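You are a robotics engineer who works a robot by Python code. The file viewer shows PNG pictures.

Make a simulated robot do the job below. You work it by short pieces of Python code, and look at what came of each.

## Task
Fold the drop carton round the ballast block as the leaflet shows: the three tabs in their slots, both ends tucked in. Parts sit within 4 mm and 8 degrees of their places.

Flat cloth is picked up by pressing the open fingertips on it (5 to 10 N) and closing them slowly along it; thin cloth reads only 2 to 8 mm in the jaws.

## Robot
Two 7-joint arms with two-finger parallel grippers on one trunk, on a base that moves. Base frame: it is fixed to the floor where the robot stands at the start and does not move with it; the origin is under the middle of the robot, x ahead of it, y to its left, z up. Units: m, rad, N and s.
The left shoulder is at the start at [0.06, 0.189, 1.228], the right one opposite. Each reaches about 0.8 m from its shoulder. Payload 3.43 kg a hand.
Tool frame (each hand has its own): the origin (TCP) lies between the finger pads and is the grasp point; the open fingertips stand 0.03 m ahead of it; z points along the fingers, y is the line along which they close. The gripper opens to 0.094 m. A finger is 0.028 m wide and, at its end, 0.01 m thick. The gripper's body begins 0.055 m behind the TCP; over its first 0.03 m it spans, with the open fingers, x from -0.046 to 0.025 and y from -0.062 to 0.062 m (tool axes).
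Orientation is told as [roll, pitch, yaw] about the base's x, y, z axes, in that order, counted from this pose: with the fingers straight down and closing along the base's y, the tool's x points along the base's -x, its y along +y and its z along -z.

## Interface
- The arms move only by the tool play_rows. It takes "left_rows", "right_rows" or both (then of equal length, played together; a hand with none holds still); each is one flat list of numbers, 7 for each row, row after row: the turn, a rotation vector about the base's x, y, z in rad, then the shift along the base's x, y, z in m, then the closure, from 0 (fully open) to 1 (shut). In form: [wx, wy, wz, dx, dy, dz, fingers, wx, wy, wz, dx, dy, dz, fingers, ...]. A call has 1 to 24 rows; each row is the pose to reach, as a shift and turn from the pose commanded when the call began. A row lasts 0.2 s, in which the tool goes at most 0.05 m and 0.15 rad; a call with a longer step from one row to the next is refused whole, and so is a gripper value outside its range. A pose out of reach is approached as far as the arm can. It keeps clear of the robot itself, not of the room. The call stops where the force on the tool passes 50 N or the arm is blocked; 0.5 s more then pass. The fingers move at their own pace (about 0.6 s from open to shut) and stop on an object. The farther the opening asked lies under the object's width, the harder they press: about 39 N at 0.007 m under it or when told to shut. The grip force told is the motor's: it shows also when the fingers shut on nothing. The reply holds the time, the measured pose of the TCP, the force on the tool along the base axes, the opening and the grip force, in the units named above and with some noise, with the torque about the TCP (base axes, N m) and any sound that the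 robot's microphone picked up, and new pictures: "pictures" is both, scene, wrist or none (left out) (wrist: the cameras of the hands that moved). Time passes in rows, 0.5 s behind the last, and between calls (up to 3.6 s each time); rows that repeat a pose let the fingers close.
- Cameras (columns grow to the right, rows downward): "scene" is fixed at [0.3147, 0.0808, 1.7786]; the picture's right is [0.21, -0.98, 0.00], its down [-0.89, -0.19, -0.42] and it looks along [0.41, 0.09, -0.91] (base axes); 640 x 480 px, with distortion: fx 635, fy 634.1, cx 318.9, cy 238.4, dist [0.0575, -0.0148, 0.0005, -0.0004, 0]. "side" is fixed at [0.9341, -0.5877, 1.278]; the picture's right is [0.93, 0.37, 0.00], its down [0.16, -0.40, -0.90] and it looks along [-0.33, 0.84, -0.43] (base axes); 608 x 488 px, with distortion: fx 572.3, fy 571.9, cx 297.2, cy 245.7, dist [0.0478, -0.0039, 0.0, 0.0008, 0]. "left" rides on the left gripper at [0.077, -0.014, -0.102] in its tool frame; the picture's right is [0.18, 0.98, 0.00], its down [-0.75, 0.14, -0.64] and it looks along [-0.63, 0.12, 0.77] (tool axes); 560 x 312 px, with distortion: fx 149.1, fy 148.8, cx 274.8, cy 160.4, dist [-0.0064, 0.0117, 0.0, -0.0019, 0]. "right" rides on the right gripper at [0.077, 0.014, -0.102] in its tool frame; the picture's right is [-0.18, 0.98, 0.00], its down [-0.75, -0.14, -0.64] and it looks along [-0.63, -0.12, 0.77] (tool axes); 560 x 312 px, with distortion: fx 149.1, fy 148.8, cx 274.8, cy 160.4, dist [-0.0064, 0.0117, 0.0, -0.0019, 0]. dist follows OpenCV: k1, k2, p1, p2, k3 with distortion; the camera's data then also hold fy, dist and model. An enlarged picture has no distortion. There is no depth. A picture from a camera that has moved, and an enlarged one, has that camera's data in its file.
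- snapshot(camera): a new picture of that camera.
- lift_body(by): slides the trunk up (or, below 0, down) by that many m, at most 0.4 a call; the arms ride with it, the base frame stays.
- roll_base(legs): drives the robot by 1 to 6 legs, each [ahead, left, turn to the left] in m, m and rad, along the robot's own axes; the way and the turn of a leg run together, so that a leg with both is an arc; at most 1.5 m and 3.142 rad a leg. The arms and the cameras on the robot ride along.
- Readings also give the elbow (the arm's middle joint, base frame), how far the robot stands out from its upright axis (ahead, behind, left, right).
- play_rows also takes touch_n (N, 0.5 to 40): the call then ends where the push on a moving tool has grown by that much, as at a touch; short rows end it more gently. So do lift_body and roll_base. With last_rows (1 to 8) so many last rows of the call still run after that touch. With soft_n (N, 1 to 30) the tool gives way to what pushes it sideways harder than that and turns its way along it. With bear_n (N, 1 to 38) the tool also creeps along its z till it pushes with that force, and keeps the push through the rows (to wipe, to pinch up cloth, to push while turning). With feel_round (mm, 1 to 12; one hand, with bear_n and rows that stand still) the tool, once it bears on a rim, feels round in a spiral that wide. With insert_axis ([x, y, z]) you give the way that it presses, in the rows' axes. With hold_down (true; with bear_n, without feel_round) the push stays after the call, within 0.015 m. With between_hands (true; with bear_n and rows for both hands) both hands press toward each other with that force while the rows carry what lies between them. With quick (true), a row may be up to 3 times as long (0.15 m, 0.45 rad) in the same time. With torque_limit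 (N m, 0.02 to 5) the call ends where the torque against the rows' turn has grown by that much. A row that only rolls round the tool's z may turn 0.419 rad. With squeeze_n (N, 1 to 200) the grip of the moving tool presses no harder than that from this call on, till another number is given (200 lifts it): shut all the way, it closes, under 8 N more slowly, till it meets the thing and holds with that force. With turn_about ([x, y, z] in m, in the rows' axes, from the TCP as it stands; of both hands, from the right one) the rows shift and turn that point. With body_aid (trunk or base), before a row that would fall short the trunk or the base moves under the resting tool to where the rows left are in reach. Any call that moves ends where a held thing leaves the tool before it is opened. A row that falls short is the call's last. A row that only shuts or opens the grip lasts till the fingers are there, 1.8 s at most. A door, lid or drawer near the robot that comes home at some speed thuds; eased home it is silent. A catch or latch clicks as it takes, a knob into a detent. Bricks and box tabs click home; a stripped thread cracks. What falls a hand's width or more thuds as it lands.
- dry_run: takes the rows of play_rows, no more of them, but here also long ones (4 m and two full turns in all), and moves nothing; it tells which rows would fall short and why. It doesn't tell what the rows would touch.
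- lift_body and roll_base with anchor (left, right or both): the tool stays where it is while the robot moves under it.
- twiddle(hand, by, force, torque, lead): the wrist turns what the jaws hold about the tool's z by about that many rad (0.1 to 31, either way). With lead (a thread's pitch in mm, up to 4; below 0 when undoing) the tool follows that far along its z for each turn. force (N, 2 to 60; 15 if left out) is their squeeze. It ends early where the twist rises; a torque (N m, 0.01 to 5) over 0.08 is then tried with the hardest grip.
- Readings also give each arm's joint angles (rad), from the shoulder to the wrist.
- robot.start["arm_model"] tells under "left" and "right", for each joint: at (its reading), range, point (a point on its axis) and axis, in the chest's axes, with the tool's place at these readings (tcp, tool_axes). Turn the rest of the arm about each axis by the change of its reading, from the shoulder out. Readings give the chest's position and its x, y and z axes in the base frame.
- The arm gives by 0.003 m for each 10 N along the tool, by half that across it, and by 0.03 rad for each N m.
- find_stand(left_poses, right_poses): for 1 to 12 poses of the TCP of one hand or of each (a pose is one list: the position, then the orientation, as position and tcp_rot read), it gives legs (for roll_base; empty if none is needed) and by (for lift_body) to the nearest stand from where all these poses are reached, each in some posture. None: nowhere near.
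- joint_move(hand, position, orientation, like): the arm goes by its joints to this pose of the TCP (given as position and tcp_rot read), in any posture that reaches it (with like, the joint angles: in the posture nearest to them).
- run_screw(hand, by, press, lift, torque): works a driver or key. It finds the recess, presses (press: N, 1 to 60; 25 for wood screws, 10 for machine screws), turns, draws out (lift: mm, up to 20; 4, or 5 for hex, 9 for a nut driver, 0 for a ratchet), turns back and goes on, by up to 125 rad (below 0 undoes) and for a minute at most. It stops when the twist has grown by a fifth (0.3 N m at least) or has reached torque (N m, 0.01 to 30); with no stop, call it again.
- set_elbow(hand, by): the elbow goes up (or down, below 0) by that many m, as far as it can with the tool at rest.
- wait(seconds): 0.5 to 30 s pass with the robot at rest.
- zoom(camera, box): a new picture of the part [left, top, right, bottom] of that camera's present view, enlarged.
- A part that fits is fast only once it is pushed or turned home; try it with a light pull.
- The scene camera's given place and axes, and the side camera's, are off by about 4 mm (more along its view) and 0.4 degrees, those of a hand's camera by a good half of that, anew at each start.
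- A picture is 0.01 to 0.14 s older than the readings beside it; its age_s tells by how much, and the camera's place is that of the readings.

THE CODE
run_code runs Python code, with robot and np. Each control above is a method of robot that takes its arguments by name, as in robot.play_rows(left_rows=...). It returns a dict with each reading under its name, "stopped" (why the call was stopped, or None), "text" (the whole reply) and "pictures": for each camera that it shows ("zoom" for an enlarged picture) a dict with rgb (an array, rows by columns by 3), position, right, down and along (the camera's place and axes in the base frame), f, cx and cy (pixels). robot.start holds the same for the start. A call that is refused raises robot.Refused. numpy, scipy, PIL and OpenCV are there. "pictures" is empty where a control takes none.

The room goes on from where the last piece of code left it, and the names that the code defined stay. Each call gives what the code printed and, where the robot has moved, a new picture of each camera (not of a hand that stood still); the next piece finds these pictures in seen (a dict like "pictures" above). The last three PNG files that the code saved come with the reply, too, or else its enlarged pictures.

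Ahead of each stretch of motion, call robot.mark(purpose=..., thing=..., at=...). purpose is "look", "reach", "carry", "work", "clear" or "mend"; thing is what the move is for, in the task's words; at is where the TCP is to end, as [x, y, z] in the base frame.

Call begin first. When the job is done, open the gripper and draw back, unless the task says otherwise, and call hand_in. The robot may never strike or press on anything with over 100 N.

Request:
begin()

```text
The code runs in /workdir/runs/start0.
time: 0.0
left_position: [0.3835, 0.1556, 1.0693]
left_tcp_rot: [0.001, 0.002, -0.001]
left_force: [0.9, -0.8, 0.0]
left_moment: [0.01, -0.02, 0.02]
left_width: 0.094
left_gripper_force: 0.1
left_joint angles: [-0.099, 0.25, 0.353, 2.014, 0.0, 0.525, 0.099]
left_elbow: [0.2155, 0.1731, 1.4934]
right_position: [0.309, -0.1641, 1.0137]
right_tcp_rot: [-0.001, 0.002, 0.001]
right_force: [-0.3, -0.7, 0.1]
right_moment: [0.0, 0.02, -0.02]
right_width: 0.094
right_gripper_force: 0.1
right_joint angles: [-0.099, 0.225, 0.494, 2.241, 0.0, 0.183, 0.099]
right_elbow: [0.2245, -0.1729, 1.4786]
trunk travel left (down, up): [-0.8, 0.19]
robot x, y, heading: [-0.0025, 0.0014, -0.005]
stands out: [0.429, 0.23, 0.261, 0.261]
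chest position: [0.0017, 0.0007, 1.2282]
chest axes: [[1.0, 0.0, -0.0012], [0.0, 1.0, 0.0], [0.0012, 0.0, 1.0]]
at 0 s; pictures: scene, right, left, side
```

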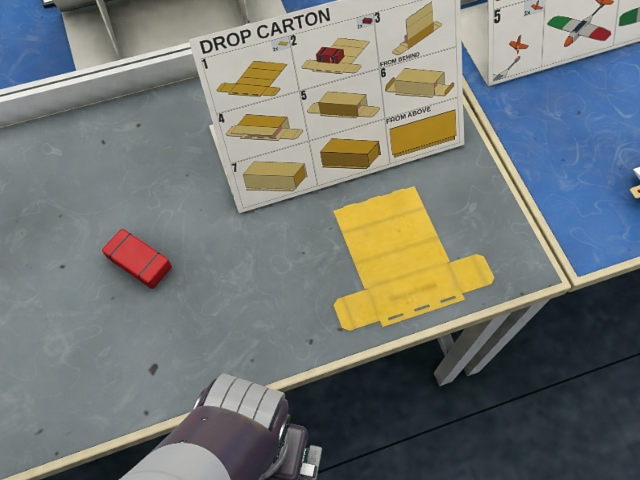

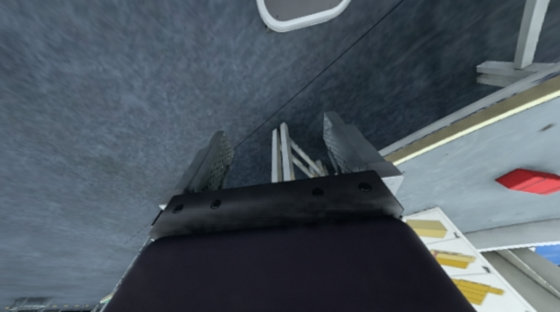

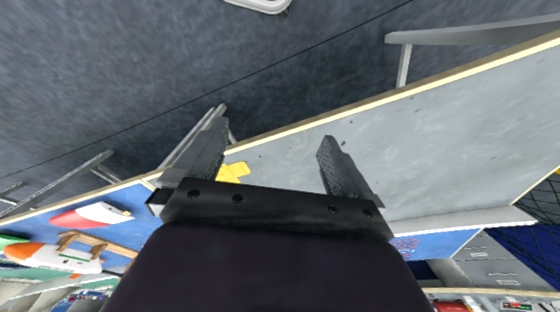

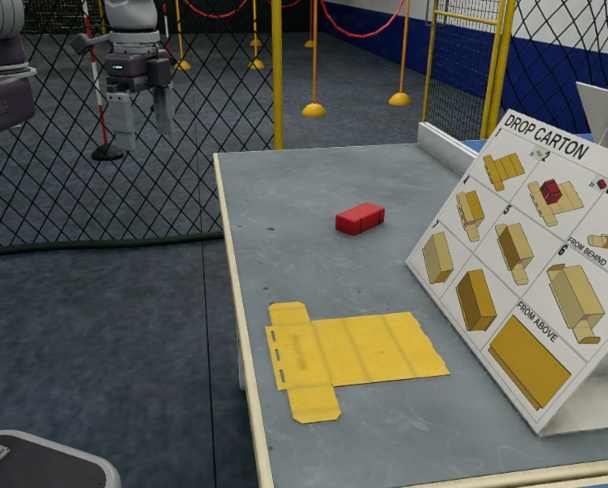

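```python
from PIL import Image
import cv2
def sv(p,name):
    Image.fromarray(p['rgb']).save(name)
print(robot.start.keys())
z=robot.zoom(camera='scene',box=[185,0,475,215])
print(z['text']); sv(z['pictures']['zoom'],'leaf.png')
z=robot.zoom(camera='scene',box=[320,175,510,345])
sv(z['pictures']['zoom'],'cart.png'); print(z['text'])
z=robot.zoom(camera='side',box=[255,285,465,435])
sv(z['pictures']['zoom'],'cart2.png'); print(z['text'])
print(robot.start['arm_model'])
```

```text
dict_keys(['stopped', 'text', 'time', 'left_position', 'left_tcp_rot', 'left_force', 'left_moment', 'left_width', 'left_gripper_force', 'left_joint angles', 'left_elbow', 'right_position', 'right_tcp_rot', 'right_force', 'right_moment', 'right_width', 'right_gripper_force', 'right_joint angles', 'right_elbow', 'trunk travel left (down, up)', 'robot x, y, heading', 'stands out', 'chest position', 'chest axes', 'pictures', 'arm_model'])
2.21 times; it has an f, cx and cy of its own
2.82 times; it has an f, cx and cy of its own
2.91 times; it has an f, cx and cy of its own
{'left': {'at': [-0.10018, 0.25028, 0.35273, 2.01394, -0.00017, 0.52447, 0.10018], 'range': [[-2.25147, 2.25147], [-0.31416, 2.70526], [-0.45379, 1.65806], [0.03491, 2.56563], [-2.86234, 2.86234], [-2.00713, 0.95993], [-3.00197, 3.00197]], 'point': [[0.0586, 0.1888, -0.0995], [0.0585, 0.1888, 0.0005], [0.0974, 0.1849, 0.1543], [0.2153, 0.1731, 0.2656], [0.2884, 0.1657, 0.2081], [0.3802, 0.1565, 0.0491], [0.3803, 0.1565, -0.0209]], 'axis': [[-0.0012, 0.0, 1.0], [0.1, 0.995, 0.0001], [0.1, 0.995, 0.0001], [0.1, 0.995, 0.0001], [-0.4995, 0.0501, 0.8649], [0.1001, 0.995, 0.0002], [-0.0015, 0.0, 1.0]], 'slides': [False, False, False, False, False, False, False], 'tcp': [0.3805, 0.1565, -0.1559], 'tool_axes': [[-1.0, 0.0001, -0.0015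], [0.0001, 1.0, 0.0], [0.0015, 0.0, -1.0]]}, 'right': {'at': [-0.09983, 0.2248, 0.49323, 2.24048, -0.00035, 0.18274, 0.10018], 'range': [[-2.25147, 2.25147], [-0.31416, 2.70526], [-0.45379, 1.65806], [0.03491, 2.56563], [-2.86234, 2.86234], [-2.00713, 0.95993], [-3.00197, 3.00197]], 'point': [[0.0586, -0.1888, -0.0995], [0.0585, -0.1888, 0.0005], [0.0935, -0.1853, 0.1553], [0.2233, -0.1723, 0.2522], [0.273, -0.1673, 0.1735], [0.3065, -0.164, -0.0074], [0.3066, -0.164, -0.0774]], 'axis': [[0.0012, 0.0, -1.0], [-0.0997, 0.995, -0.0001], [-0.0997, 0.995, -0.0001], [-0.0997, 0.995, -0.0001], [0.1822, 0.0181, -0.9831], [-0.1, 0.995, -0.0002], [0.0015, 0.0, -1.0]], 'slides': [False, False, False, False, False, False, False], 'tcp': [0.3068, -0.164, -0.2124], 'tool_axes': [[-1.0, 0.0, -0.0015], [0.0, 1.0, 0.0], [0.0015, 0.0, -1.0]]}}
at 0 s; pictures: leaf.png, cart.png, cart2.png
```

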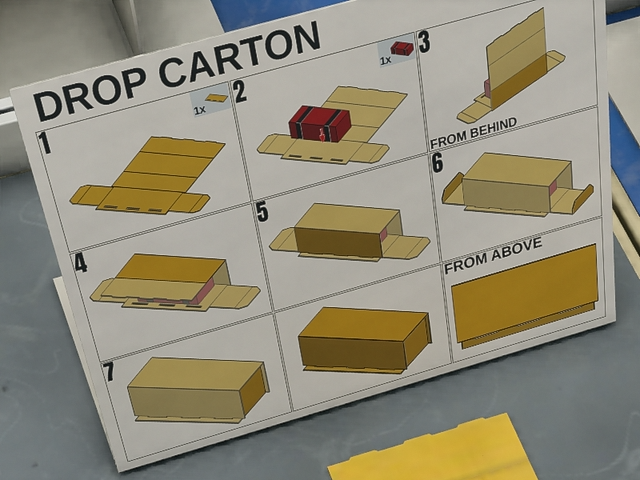

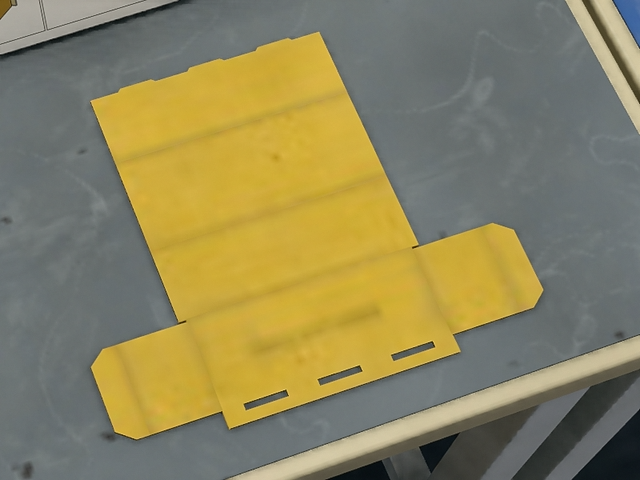

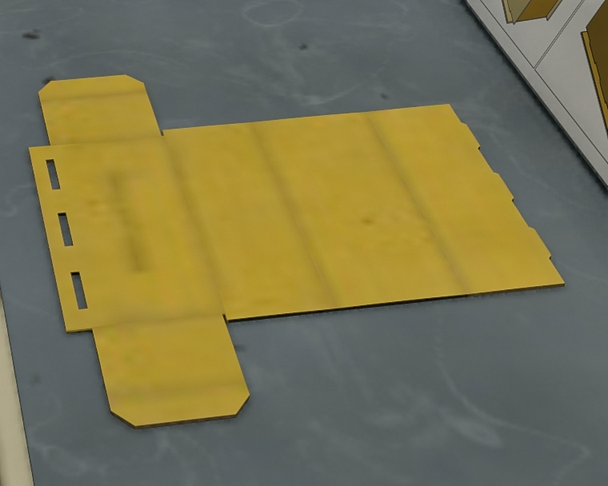

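```python
ims=[]
for b in [[200,45,300,120],[285,30,385,105],[365,0,465,75],[210,95,310,170],[295,70,395,145],[368,50,468,125]]:
    z=robot.zoom(camera='scene',box=b); ims.append(z['pictures']['zoom']['rgb'])
print([i.shape for i in ims])
Image.fromarray(np.hstack(ims[:2])).save('a.png')
Image.fromarray(np.hstack(ims[2:4])).save('b.png')
Image.fromarray(np.hstack(ims[4:6])).save('c.png')
```

```text
[(480, 640, 3), (480, 640, 3), (480, 640, 3), (480, 640, 3), (480, 640, 3), (480, 640, 3)]
at 0 s; pictures: a.png, b.png, c.png
```

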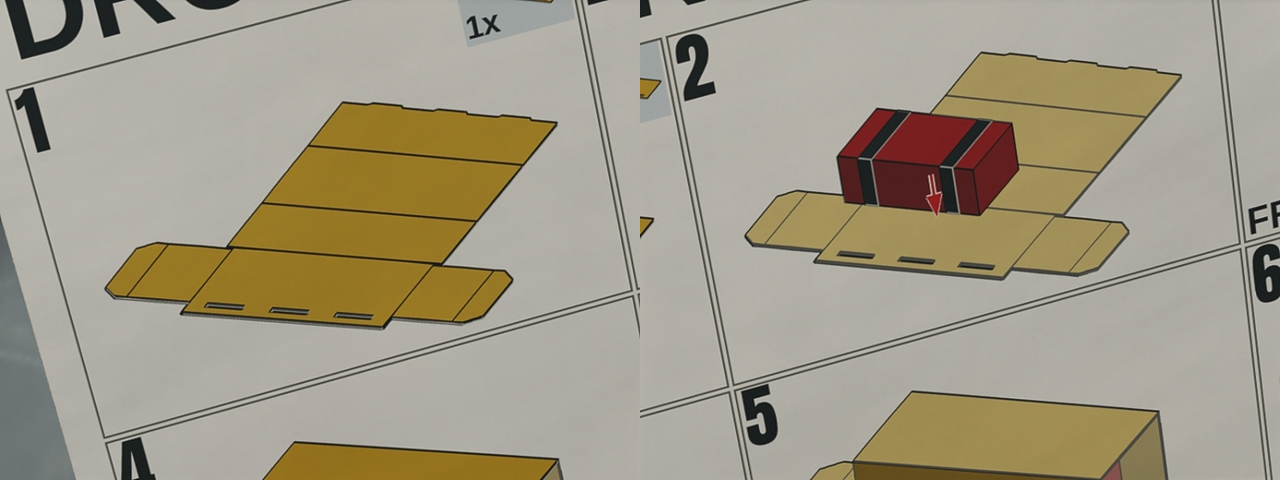

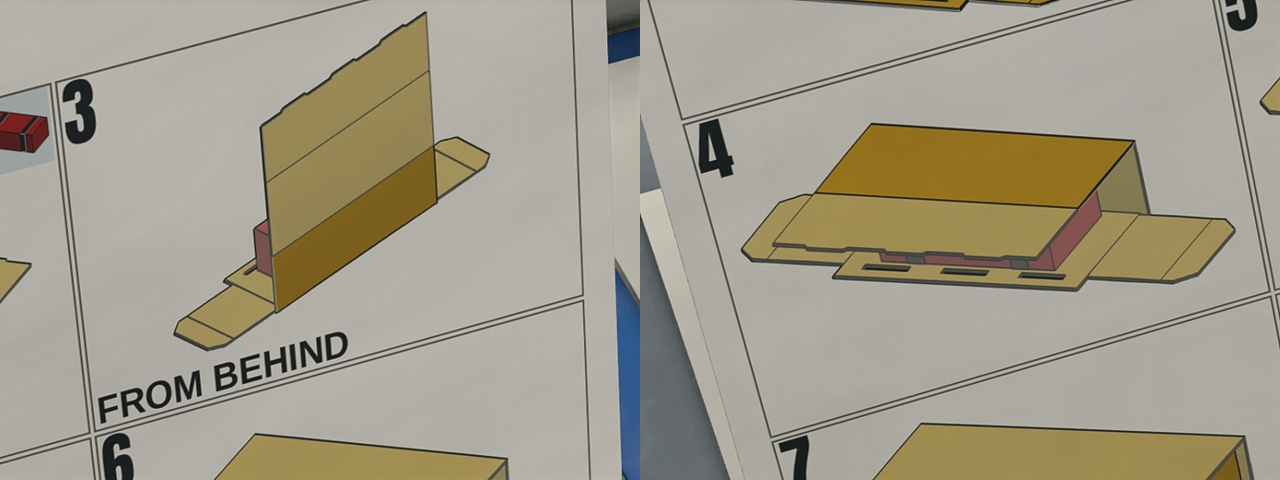

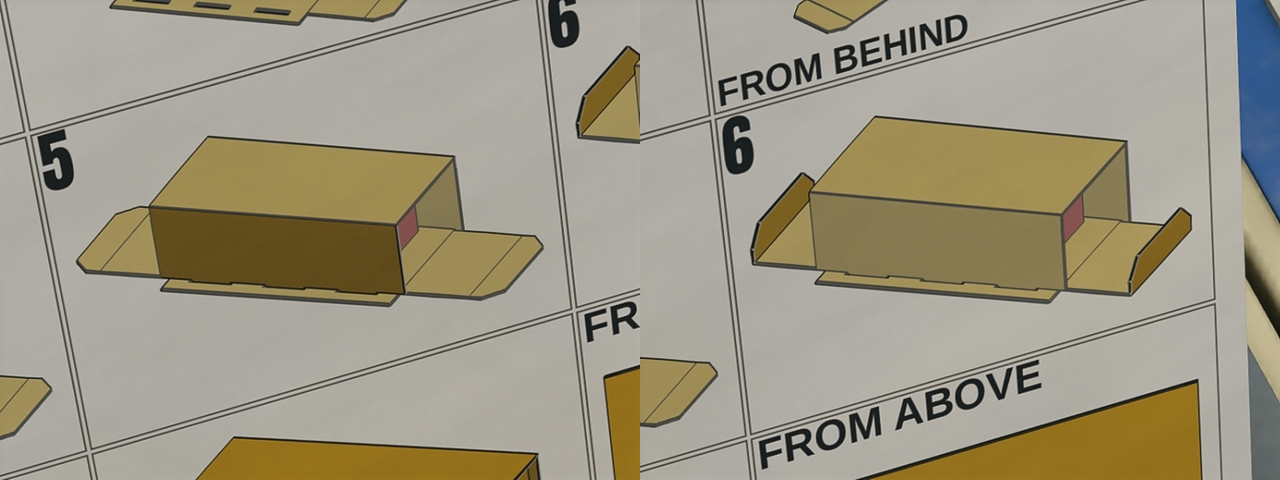

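```python
ims=[]
for b in [[225,135,325,210],[300,115,400,190],[375,95,475,170],[90,220,190,295]]:
    z=robot.zoom(camera='scene',box=b); ims.append(z['pictures']['zoom']['rgb'])
Image.fromarray(np.hstack(ims[:2])).save('a.png')
Image.fromarray(np.hstack(ims[2:4])).save('b.png')
ims=[]
for b in [[320,185,400,250],[490,140,608,260]]:
    z=robot.zoom(camera='side',box=b); ims.append(z['pictures']['zoom']['rgb'])
print([i.shape for i in ims])
h=min(i.shape[0] for i in ims)
Image.fromarray(np.hstack([i[:h] for i in ims])).save('c.png')
```

```text
[(486, 608, 3), (486, 608, 3)]
at 0 s; pictures: a.png, b.png, c.png
```

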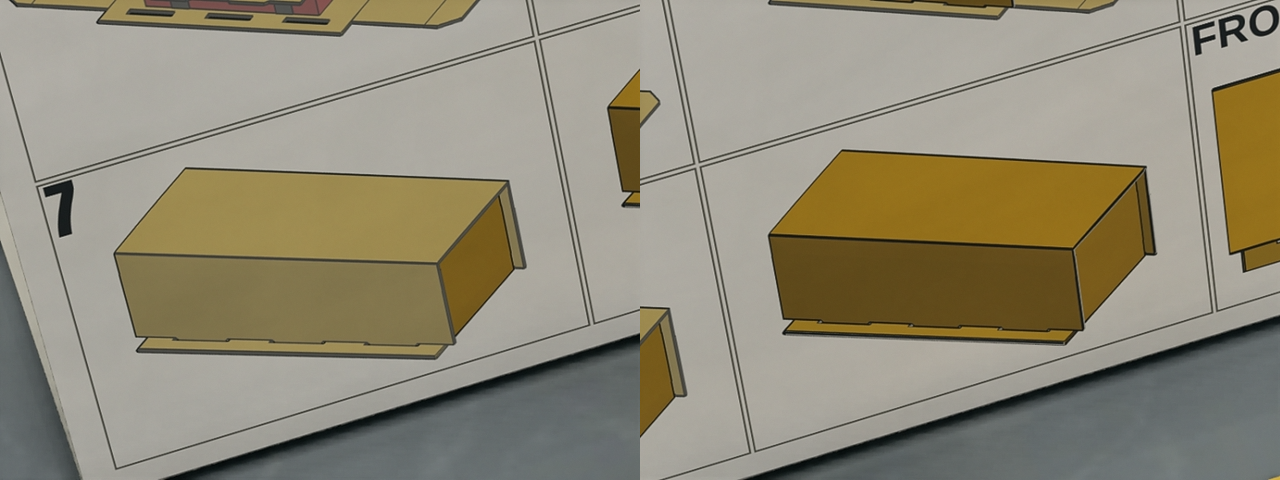

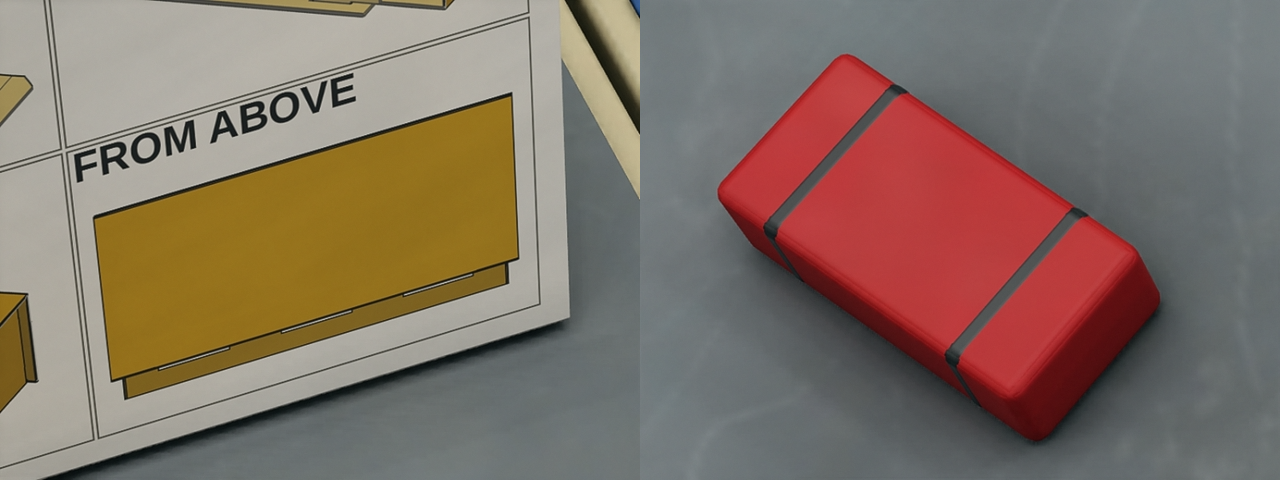

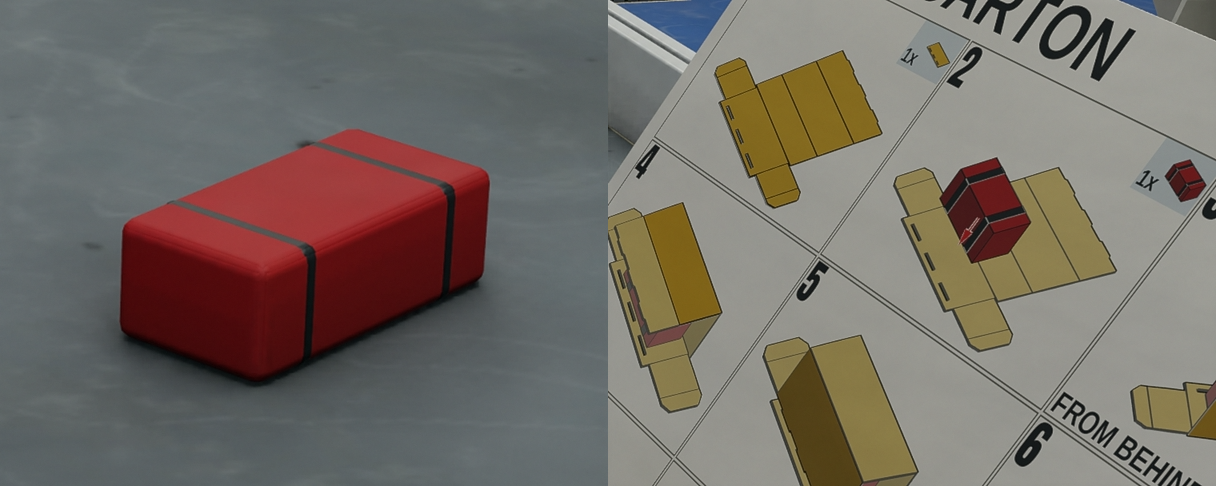

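```python
def Z(cam,box):
    return robot.zoom(camera=cam,box=box)['pictures']['zoom']
def ray(p,u,v):
    d=np.array(p['along'])+np.array(p['right'])*(u-p['cx'])/p['f']+np.array(p['down'])*(v-p['cy'])/p['f']
    return np.array(p['position'],float),d/np.linalg.norm(d)
def onz(p,u,v,z):
    o,d=ray(p,u,v); return o+d*(z-o[2])/d[2]
def proj(p,X):
    X=np.atleast_2d(X)-np.array(p['position'])
    a=X@np.array(p['along'])
    return np.c_[p['cx']+p['f']*(X@np.array(p['right']))/a,p['cy']+p['f']*(X@np.array(p['down']))/a]
def tri(*obs):
    A=np.zeros((3,3));b=np.zeros(3);R=[]
    for p,u,v in obs:
        o,d=ray(p,u,v);M=np.eye(3)-np.outer(d,d);A+=M;b+=M@o;R.append((o,M))
    X=np.linalg.solve(A,b)
    return X,[np.linalg.norm(M@(X-o)) for o,M in R]
S1=Z('scene',[320,175,510,345]);D1=Z('side',[255,285,465,435])
print({k:v for k,v in S1.items() if k!='rgb'})
print({k:v for k,v in D1.items() if k!='rgb'})
print({k:v for k,v in robot.start['pictures']['left'].items() if k!='rgb'})
pts={'farL':((91,100),(450,104)),'farR':((319,32),(564,284)),'nearL':((229,429),(29,148)),'nearR':((461,351),(66,331)),
'notchL':((177,322),(164,130)),'notchR':((418,245),(228,320))}
for k,(a,b) in pts.items():
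    X,e=tri((S1,*a),(D1,*b));print(k,X.round(4),np.round(e,4))
SB=Z('scene',[90,220,190,295]);DB=Z('side',[320,185,400,250])
sv(SB,'a.png');sv(DB,'b.png')
```

```text
{'position': array([0.3147, 0.0808, 1.7786]), 'right': array([ 0.2101, -0.9777,  0.    ]), 'down': array([-0.8857, -0.1904, -0.4234]), 'along': array([ 0.414 ,  0.089 , -0.9059]), 'f': 1792.7, 'cx': 49.8, 'cy': 179.0, 'age_s': 0.017}
{'position': array([ 0.9341, -0.5877,  1.278 ]), 'right': array([0.9304, 0.3666, 0.    ]), 'down': array([ 0.1563, -0.3968, -0.9045]), 'along': array([-0.3316,  0.8415, -0.4264]), 'f': 1664.0, 'cx': 122.5, 'cy': -87.9, 'age_s': 0.045}
{'position': array([0.3061, 0.1418, 1.1728]), 'right': array([-1.843e-01,  9.829e-01, -1.000e-04]), 'down': array([0.7534, 0.1413, 0.6422]), 'along': array([ 0.6312,  0.1182, -0.7666]), 'f': 149.1, 'cx': 274.8, 'cy': 160.4, 'fy': 148.8, 'dist': array([-0.0064,  0.0117,  0.    , -0.0019,  0.    ]), 'model': 'radial', 'age_s': 0.043}
farL [0.817  0.1642 0.8149] [0.0048 0.0048]
farR [0.8937 0.0357 0.8136] [0.0047 0.0047]
nearL [0.6293 0.0477 0.8146] [0.0039 0.0039]
nearR [ 0.7021 -0.0737  0.8144] [0.0036 0.0036]
notchL [0.6863 0.0876 0.8145] [0.0044 0.0044]
notchR [ 0.7633 -0.0416  0.8137] [0.0043 0.0043]
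at 0 s; pictures: a.png, b.png
```

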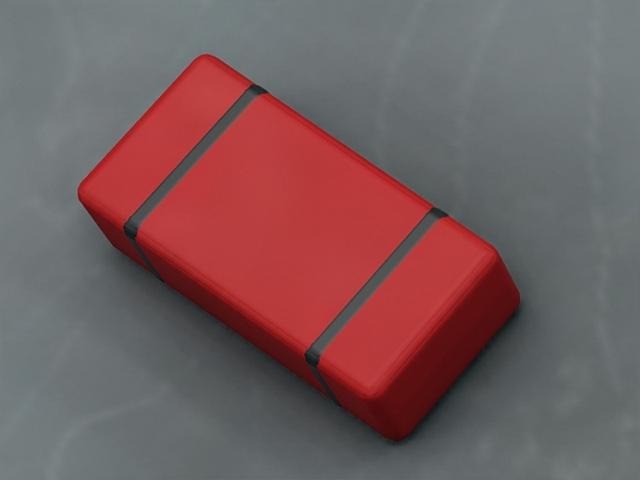

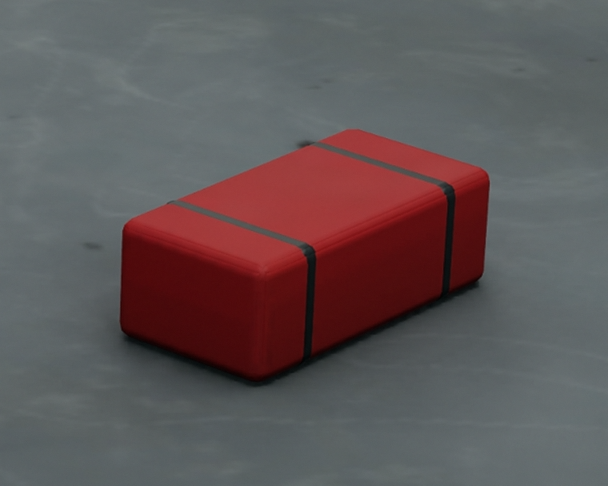

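```python
def rect(p,O,ex,ey,z,ur,vr,s=4000):
    # image columns = u along ex, rows = -v
    W=int((ur[1]-ur[0])*s);H=int((vr[1]-vr[0])*s)
    u=ur[0]+np.arange(W)/s; v=vr[1]-np.arange(H)/s
    U,V=np.meshgrid(u,v)
    P=np.array([O[0],O[1],z])+U[...,None]*ex+V[...,None]*ey
    q=proj(p,P.reshape(-1,3)).reshape(H,W,2).astype(np.float32)
    return cv2.remap(p['rgb'],q[...,0],q[...,1],cv2.INTER_CUBIC)
def grid(im,ur,vr,s=4000,st=0.01):
    im=im.copy()
    for u in np.arange(np.ceil(ur[0]/st)*st,ur[1],st):
        c=int(round((u-ur[0])*s)); cv2.line(im,(c,0),(c,10),(255,0,0),1); cv2.putText(im,str(int(round(u*1000))),(c-12,22),0,0.33,(255,255,255),1)
    for v in np.arange(np.ceil(vr[0]/st)*st,vr[1],st):
        r=int(round((vr[1]-v)*s)); cv2.line(im,(0,r),(10,r),(255,0,0),1); cv2.putText(im,str(int(round(v*1000))),(12,r+4),0,0.33,(255,255,255),1)
    return im
zt=0.814
for nm,p,i in (('S',S1,0),('D',D1,1)):
    P={k:onz(p,*v[i],zt) for k,v in pts.items()}
    ev=(P['farL']+P['farR']-P['nearL']-P['nearR']);ev/=np.linalg.norm(ev)
    eu=np.array([ev[1],-ev[0],0]); O=(P['nearL']+P['nearR'])/2
    print(nm,O,np.degrees(np.arctan2(ev[1],ev[0])))
    for k in P: print(k,round((P[k]-O)@eu,4),round((P[k]-O)@ev,4))
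    ur=(-0.15,0.15);vr=(-0.04,0.25)
    Image.fromarray(grid(rect(p,O,eu,ev,zt,ur,vr),ur,vr)).save(nm+'.png')
```

```text
S [ 0.6625966  -0.01506548  0.814     ] 31.07783831938762
farL -0.0745 0.2199
farR 0.0745 0.2188
nearL -0.0707 -0.0
nearR 0.0707 0.0
notchL -0.0758 0.0689
notchR 0.0742 0.0679
D [ 0.66793021 -0.00922668  0.814     ] 31.016504586480515
farL -0.0762 0.2233
farR 0.0762 0.2219
nearL -0.0713 0.0003
nearR 0.0713 -0.0003
notchL -0.0764 0.0704
notchR 0.0756 0.0694
at 0 s; pictures: S.png, D.png
```

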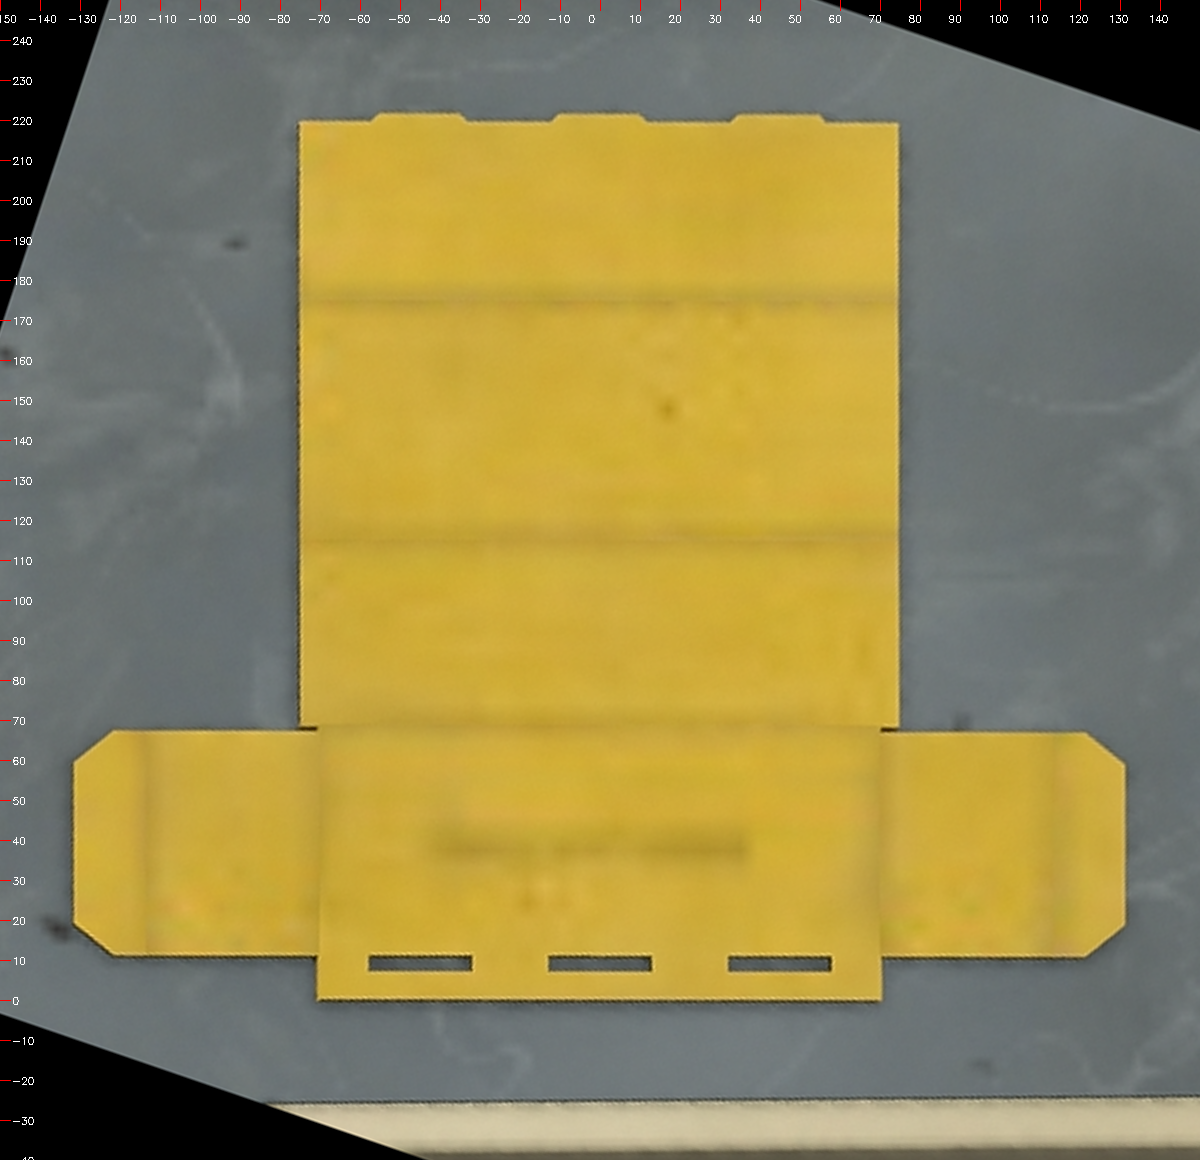

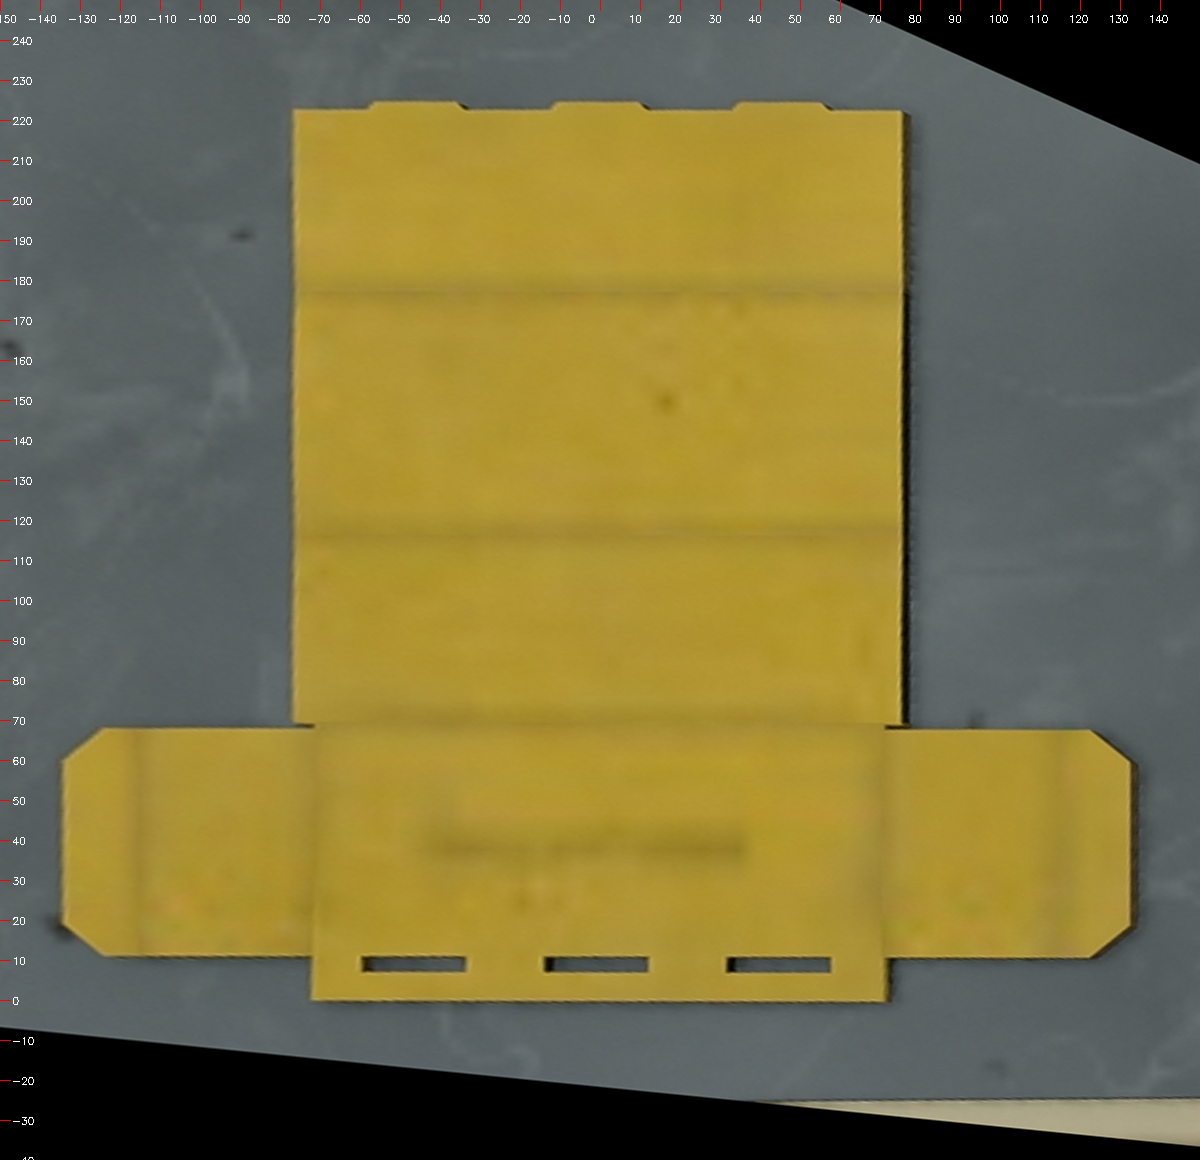

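```python
G=Z('side',[85,70,195,160]);sv(G,'a.png')
a=Z('side',[355,305,460,390]);b=Z('side',[262,355,367,440])
Image.fromarray(np.hstack([a['rgb'],b['rgb']])).save('b.png')
a=Z('left',[150,90,260,200]);b=Z('left',[290,110,400,220])
print(a['rgb'].shape)
Image.fromarray(np.hstack([a['rgb'],b['rgb']])).save('c.png')
print(proj(G,robot.start['left_position']))
```

```text
(312, 560, 3)
[[321.76195611 283.23313865]]
at 0 s; pictures: a.png, b.png, c.png
```

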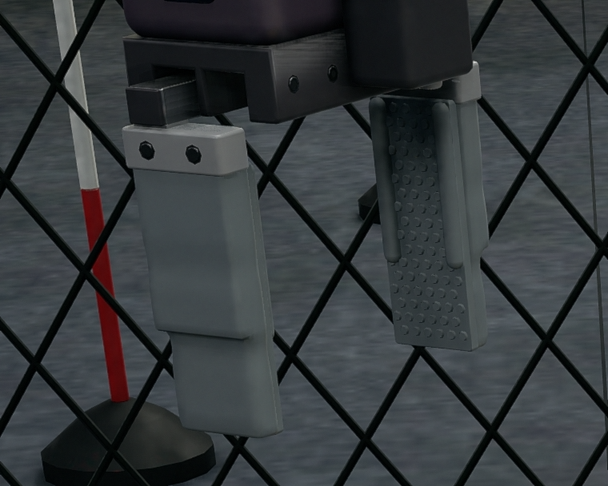

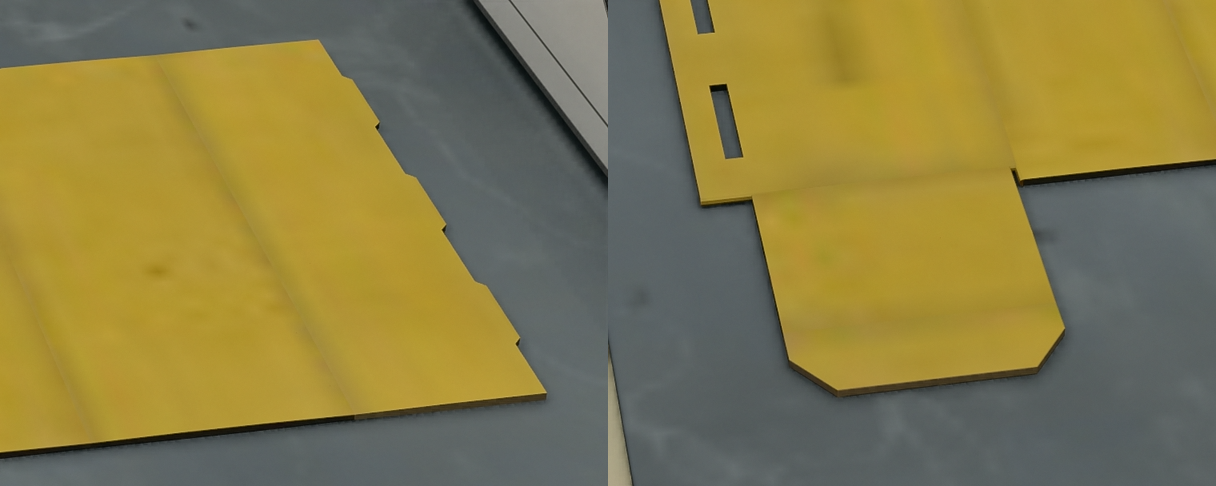

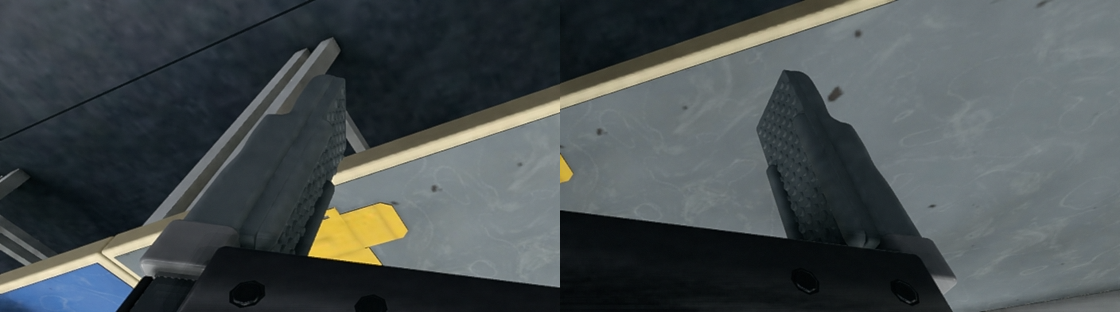

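```python
SF=Z('scene',[0,0,640,480]);DF=Z('side',[0,0,608,488])
SL=Z('scene',[175,0,495,240]);DL=Z('side',[300,90,608,450])
sv(SL,'a.png');sv(DL,'b.png');sv(SF,'c.png')
print(SL['rgb'].shape,DL['rgb'].shape)
# block: strap corners
for a,b in [((258,88),(449,186)),((441,210),(309,248)),((131,229),(308,142)),((312,354),(171,203))]:
    X,e=tri((SB,*a),(DB,*b));print(X.round(4),np.round(e,4))
```

```text
(480, 640, 3) (486, 608, 3)
[0.6893 0.4746 0.8475] [0.0049 0.0049]
[0.6663 0.4183 0.8478] [0.0046 0.0046]
[0.6451 0.4924 0.8478] [0.0046 0.0046]
[0.6227 0.4375 0.8469] [0.0045 0.0045]
at 0 s; pictures: a.png, b.png, c.png
```

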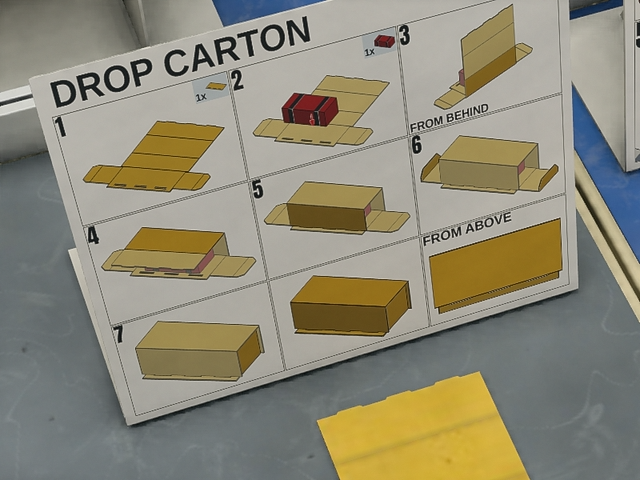

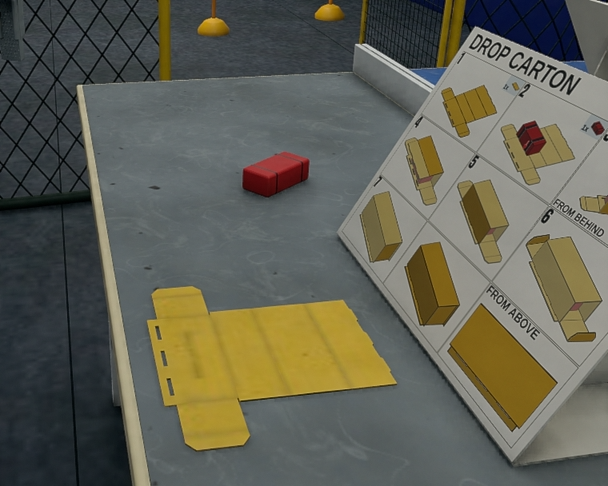

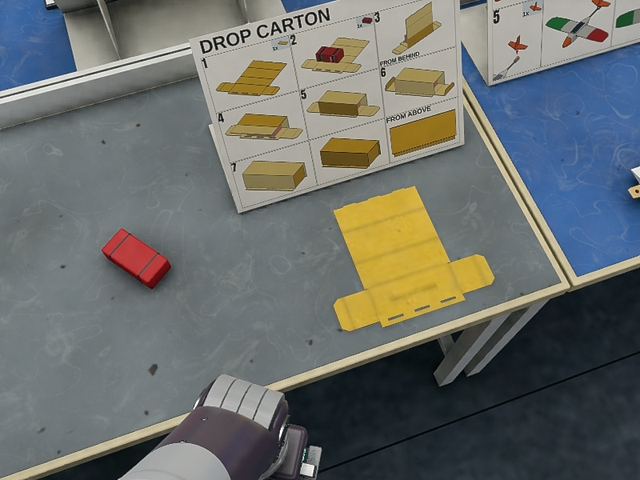

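```python
O=np.array([0.6652,-0.0122,0.8125]);th=np.radians(31.05)
ev=np.array([np.cos(th),np.sin(th),0]);eu=np.array([ev[1],-ev[0],0]);ew=np.array([0,0,1.])
def toC(X): X=np.array(X)-O; return np.array([X@eu,X@ev,X@ew])
def toW(c): return O+c[0]*eu+c[1]*ev+c[2]*ew
for nm,a,b in [('BL',(129,424),(338,235)),('BR',(578,289),(514,464)),('TL',(29,77),(474,28))]:
    X,e=tri((SL,*a),(DL,*b));print(nm,X.round(4),toC(X).round(3),np.round(e,4))
for nm,a in [('tabcorner',(570,290)),('edge',(20,478)),('edge2',(300,383)),('redge',(470,95))]:
    print(nm,toC(onz(SF,*a,0.8125)).round(3))
for a in [(205,54),(78,192),(500,250),(375,398)]:
    print(onz(SB,*a,0.847).round(4))
print(onz(SB,398,441,0.813).round(4),onz(SB,521,300,0.813).round(4))
print(toC([0.6558,0.4557,0.83]), toC([0,0,0]))
for a in [(436,380),(470,375),(440,345)]:
    print('legfoot',toC(onz(SF,*a,0.0)).round(3))
```

```text
BL [0.7787 0.3198 0.8158] [-0.226  0.268  0.003] [0.0043 0.0043]
BR [ 0.9976 -0.0383  0.8149] [0.194 0.271 0.002] [0.0059 0.0059]
TL [0.9053 0.3961 1.0791] [-0.226  0.416  0.267] [0.003 0.003]
tabcorner [ 0.239 -0.043  0.   ]
edge [-0.637 -0.043  0.   ]
edge2 [-0.219 -0.044  0.   ]
redge [0.249 0.363 0.   ]
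[0.6909 0.4884 0.847 ]
[0.6477 0.5065 0.847 ]
[0.6548 0.3982 0.847 ]
[0.6107 0.416  0.847 ]
[0.6116 0.4189 0.813 ] [0.655  0.4002 0.813 ]
[-0.40570651  0.23328308  0.0175    ] [-0.35355273 -0.56359591 -0.8125    ]
legfoot [ 0.177  0.017 -0.812]
legfoot [ 0.273 -0.001 -0.812]
legfoot [ 0.228  0.105 -0.812]
at 0 s; pictures: none, as the robot has not moved
```

```python
from scipy.spatial.transform import Rotation as Rot
from scipy.optimize import least_squares
AM=robot.start['arm_model']
R0=np.diag([-1.,1,-1])
def fk(side,q,pts_out=False):
    m=AM[side];R=np.eye(3);t=np.zeros(3);P=[]
    for i in range(7):
        a=np.array(m['axis'][i]);a=a/np.linalg.norm(a);p=np.array(m['point'][i])
        P.append(R@p+t)
        Ri=Rot.from_rotvec(a*(q[i]-m['at'][i])).as_matrix()
        t=R@(p-Ri@p)+t;R=R@Ri
    X=R@np.array(m['tcp'])+t;Rt=R@np.array(m['tool_axes']).T
    return (X,Rt,np.array(P)) if pts_out else (X,Rt)
def ik(side,X,Rt,q0=None):
    m=AM[side];lo,hi=np.array(m['range']).T
    q0=np.array(m['at']) if q0 is None else np.array(q0)
    def f(q):
        x,r=fk(side,q);return np.r_[(x-X)*10,Rot.from_matrix(r@Rt.T).as_rotvec(),0.002*(q-q0)]
    s=least_squares(f,np.clip(q0,lo+0.031,hi-0.031),bounds=(lo+0.03,hi-0.03))
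    return s.x,np.linalg.norm(s.fun[:3])/10,np.linalg.norm(s.fun[3:6])
def rpy2R(r): return Rot.from_euler('xyz',r).as_matrix()@R0
def R2rpy(R): return Rot.from_matrix(R@R0.T).as_euler('xyz')
Rz=lambda a:Rot.from_euler('z',a).as_matrix()
def RC(yaw=0,tu=0,tv=0):
    # hand yaw about vertical relative to carton heading; then lean: tu>0 puts the wrist to +u, tv>0 puts the wrist to +v (degrees)
    return Rot.from_rotvec(ev*np.radians(tu)).as_matrix()@Rot.from_rotvec(-eu*np.radians(tv)).as_matrix()@Rz(th+np.radians(yaw))@R0
print((-RC(0,30,0)[:,2])@eu,(-RC(0,0,30)[:,2])@ev)
poses=[('left',[-0.406,0.233,0.036],RC(37)),('left',[-0.406,0.233,0.10],RC(37)),('left',[0,0.039,0.04],RC(90)),('left',[-0.1,0.039,0.03],RC(0)),('left',[-0.05,0.039,0.07],RC(0,-35)),
('right',[0,0.235,0.03],RC(90)),('right',[0,0.235,0.03],RC(0)),('right',[0,0.17,0.15],RC(90)),('right',[0,0.0,0.04],RC(90)),('right',[0.12,0.039,0.03],RC(0)),('right',[0.1,0.039,0.05],RC(0,45)),('right',[0.,0.0,0.05],RC(0,0,-45))]
for su,sv_,h in [(0,-0.34,1.228),(-0.04,-0.34,1.228),(-0.04,-0.34,1.15),(-0.04,-0.37,1.15),(-0.04,-0.32,1.228)]:
    B=toW([su,sv_,0]);B[2]=h;print(su,sv_,h)
    for s,c,R in poses:
        q,e,er=ik(s,Rz(-th)@(toW(c)-B),Rz(-th)@R);print('  ',s,c,round(e*1000,1),round(er,2),q.round(2))
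```

```text
0.5 0.5
0 -0.34 1.228
   left [-0.406, 0.233, 0.036] 0.2 0.01 [ 0.4   1.7  -0.21  0.71 -0.    0.93  0.25]
   left [-0.406, 0.233, 0.1] 0.0 0.0 [ 0.4   1.5  -0.21  0.92 -0.    0.93  0.25]
   left [0, 0.039, 0.04] 0.0 0.0 [-0.53  0.93  0.46  1.57  0.    0.18  2.1 ]
   left [-0.1, 0.039, 0.03] 0.0 0.0 [-0.27  0.89  0.55  1.66  0.01  0.05  0.26]
   left [-0.05, 0.039, 0.07] 0.0 0.0 [-0.07  0.51  1.24  1.18  1.32  0.63 -1.19]
   right [0, 0.235, 0.03] 0.0 0.0 [-0.35  1.61 -0.06  0.7   0.    0.89 -1.22]
   right [0, 0.235, 0.03] 0.0 0.0 [-0.35  1.61 -0.06  0.7   0.    0.89  0.35]
   right [0, 0.17, 0.15] 0.0 0.0 [-0.4   0.97  0.17  1.31  0.    0.69 -1.18]
   right [0, 0.0, 0.04] 0.0 0.0 [-0.59  0.88  0.51  1.68  0.01  0.07 -0.99]
   right [0.12, 0.039, 0.03] 0.0 0.0 [-0.21  0.9   0.52  1.7   0.01  0.02  0.2 ]
   right [0.1, 0.039, 0.05] 0.0 0.0 [ 0.17  0.81  0.97  1.27  1.3   0.81 -1.43]
   right [0.0, 0.0, 0.05] 0.0 0.0 [-0.95  0.9   0.77  1.77  0.76 -0.98  0.29]
-0.04 -0.34 1.228
   left [-0.406, 0.233, 0.036] 0.0 0.0 [ 0.33  1.54 -0.01  0.77 -0.    0.84  0.31]
   left [-0.406, 0.233, 0.1] 0.0 0.0 [ 0.33  1.32  0.04  0.92 -0.    0.86  0.31]
   left [0, 0.039, 0.04] 0.0 0.0 [-0.62  0.98  0.41  1.51  0.    0.25  2.19]
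   left [-0.1, 0.039, 0.03] 0.0 0.0 [-0.38  0.91  0.52  1.63  0.    0.09  0.38]
   left [-0.05, 0.039, 0.07] 0.0 0.0 [-0.19  1.05  0.21  1.91 -1.34 -0.62  1.52]
   right [0, 0.235, 0.03] 0.0 0.0 [-0.28  1.52 -0.    0.82  0.    0.8  -1.29]
   right [0, 0.235, 0.03] 0.0 0.0 [-0.28  1.52 -0.    0.82  0.    0.8   0.28]
   right [0, 0.17, 0.15] 0.0 0.0 [-0.32  0.92  0.19  1.38  0.    0.65 -1.25]
   right [0, 0.0, 0.04] 0.0 0.0 [-0.49  0.87  0.5   1.77 -0.59 -0.   -0.49]
   right [0.12, 0.039, 0.03] 0.0 0.0 [-0.09  0.89  0.54  1.71  0.01  0.01  0.08]
   right [0.1, 0.039, 0.05] 0.0 0.0 [ 0.29  0.86  0.87  1.31  1.18  0.82 -1.43]
   right [0.0, 0.0, 0.05] 0.0 0.0 [-0.83  0.85  0.89  1.78  0.64 -1.07  0.32]
-0.04 -0.34 1.15
   left [-0.406, 0.233, 0.036] 0.0 0.0 [ 0.33  1.29  0.04  0.95 -0.    0.87  0.31]
   left [-0.406, 0.233, 0.1] 0.1 0.0 [ 0.33  1.25 -0.21  1.17 -0.    0.93  0.31]
   left [0, 0.039, 0.04] 0.0 0.0 [-0.62  0.76  0.39  1.64  0.    0.35  2.19]
   left [-0.1, 0.039, 0.03] 0.0 0.0 [-0.38  0.67  0.49  1.78  0.    0.2   0.38]
   left [-0.05, 0.039, 0.07] 0.0 0.0 [-0.19  0.27  1.15  1.39  1.28  0.63 -0.99]
   right [0, 0.235, 0.03] 0.0 0.0 [-0.28  1.27  0.05  0.99  0.    0.83 -1.29]
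   right [0, 0.235, 0.03] 0.0 0.0 [-0.28  1.27  0.05  0.99  0.    0.83  0.28]
   right [0, 0.17, 0.15] 0.0 0.0 [-0.32  0.77  0.16  1.42  0.    0.79 -1.25]
   right [0, 0.0, 0.04] 0.0 0.0 [-0.49  0.6   0.51  1.9   0.    0.14 -1.09]
   right [0.12, 0.039, 0.03] 0.0 0.0 [-0.09  0.64  0.5   1.87  0.    0.12  0.09]
   right [0.1, 0.039, 0.05] 0.0 0.0 [ 0.29  0.6   0.84  1.52  1.12  0.85 -1.34]
   right [0.0, 0.0, 0.05] 0.0 0.0 [-0.83  0.55  0.87  2.01  0.67 -0.99  0.25]
-0.04 -0.37 1.15
   left [-0.406, 0.233, 0.036] 1.2 0.04 [ 0.31  1.49 -0.21  0.9  -0.    0.93  0.33]
   left [-0.406, 0.233, 0.1] 1.8 0.07 [ 0.31  1.31 -0.21  1.05 -0.    0.93  0.33]
   left [0, 0.039, 0.04] 0.0 0.0 [-0.58  0.82  0.34  1.55  0.    0.42  2.15]
   left [-0.1, 0.039, 0.03] 0.0 0.0 [-0.35  0.73  0.44  1.69  0.    0.28  0.35]
   left [-0.05, 0.039, 0.07] 0.0 0.0 [-0.17  0.42  0.97  1.39  1.23  0.64 -0.94]
   right [0, 0.235, 0.03] 0.7 0.02 [-0.27  1.49 -0.21  0.91  0.    0.93 -1.31]
   right [0, 0.235, 0.03] 0.7 0.02 [-0.27  1.49 -0.21  0.91  0.    0.93  0.27]
   right [0, 0.17, 0.15] 0.0 0.0 [-0.3   0.88  0.1   1.28  0.    0.88 -1.27]
   right [0, 0.0, 0.04] 0.0 0.0 [-0.45  0.66  0.45  1.82  0.    0.21 -1.13]
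   right [0.12, 0.039, 0.03] 0.0 0.0 [-0.08  0.7   0.45  1.78  0.    0.21  0.08]
   right [0.1, 0.039, 0.05] 0.0 0.0 [ 0.27  0.7   0.72  1.48  1.09  0.87 -1.26]
   right [0.0, 0.0, 0.05] 0.0 0.0 [-0.73  0.57  0.81  1.98  0.61 -0.96  0.18]
-0.04 -0.32 1.228
   left [-0.406, 0.233, 0.036] 0.0 0.0 [ 0.34  1.42  0.06  0.92 -0.    0.74  0.3 ]
   left [-0.406, 0.233, 0.1] 0.0 0.0 [ 0.34  1.23  0.09  1.05 -0.    0.77  0.3 ]
   left [0, 0.039, 0.04] 0.0 0.0 [-0.65  0.95  0.44  1.56  0.    0.2   2.22]
   left [-0.1, 0.039, 0.03] 0.0 0.0 [-0.41  0.95  0.43  1.76  0.14  0.    0.27]
   left [-0.05, 0.039, 0.07] 0.0 0.0 [-0.2   0.41  1.39  1.11  1.43  0.6  -1.15]
   right [0, 0.235, 0.03] 0.0 0.0 [-0.29  1.42  0.07  0.96  0.    0.7  -1.28]
   right [0, 0.235, 0.03] 0.0 0.0 [-0.29  1.42  0.07  0.96  0.    0.7   0.29]
   right [0, 0.17, 0.15] 0.0 0.0 [-0.33  0.86  0.23  1.46  0.    0.59 -1.24]
   right [0, 0.0, 0.04] 0.0 0.0 [-0.52  0.72  0.75  1.67 -0.58 -0.   -0.48]
   right [0.12, 0.039, 0.03] 0.0 0.0 [-0.1   0.86  0.58  1.76 -0.   -0.05  0.1 ]
   right [0.1, 0.039, 0.05] 0.0 0.0 [ 0.31  0.8   0.96  1.31  1.2   0.81 -1.48]
   right [0.0, 0.0, 0.05] 0.0 0.0 [-0.91  0.85  0.92  1.79  0.68 -1.08  0.37]
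at 0 s; pictures: none, as the robot has not moved
```

```python
RF=Z('right',[0,0,560,312]);LF=Z('left',[0,0,560,312])
for z in (0.1,0.2,0.3):
    print(z,'side',onz(DF,120,470,z).round(3),onz(DF,15,431,z).round(3),'right',onz(RF,272,31,z).round(3),onz(RF,335,17,z).round(3),'left',onz(LF,278,15,z).round(3),onz(LF,225,2,z).round(3))
print('legs',toC(onz(RF,283,123,0)).round(3),toC(onz(RF,275,130,0)).round(3),toC(onz(LF,222,104,0)).round(3),toC(onz(LF,386,38,0)).round(3))
Image.fromarray(np.vstack([RF['rgb'],LF['rgb']])).resize((1120,1248),Image.BICUBIC).save('a.png')
G0=G
print(robot.find_stand(left_poses=[list(toW([-0.406,0.233,0.036]))+list(R2rpy(RC(37)))],right_poses=[list(toW([0,0.235,0.03]))+list(R2rpy(RC(90)))])['text'])
```

```text
0.1 side [0.089 0.275 0.1  ] [-0.278  0.284  0.1  ] right [ 0.215 -0.161  0.1  ] [0.22  0.153 0.1  ] left [0.227 0.145 0.1  ] [ 0.23  -0.123  0.1  ]
0.2 side [0.161 0.202 0.2  ] [-0.175  0.21   0.2  ] right [ 0.217 -0.16   0.2  ] [0.222 0.124 0.2  ] left [0.234 0.144 0.2  ] [ 0.237 -0.098  0.2  ]
0.3 side [0.233 0.129 0.3  ] [-0.073  0.136  0.3  ] right [ 0.219 -0.159  0.3  ] [0.223 0.094 0.3  ] left [0.242 0.144 0.3  ] [ 0.244 -0.074  0.3  ]
legs [ 0.206  0.01  -0.812] [ 0.295  0.014 -0.812] [ 0.211  0.017 -0.813] [-0.945  0.023 -0.812]
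legs: [[0.375, 0.225, 0.0]]
by: 0.0
at 0 s; pictures: scene, side, a.png
```

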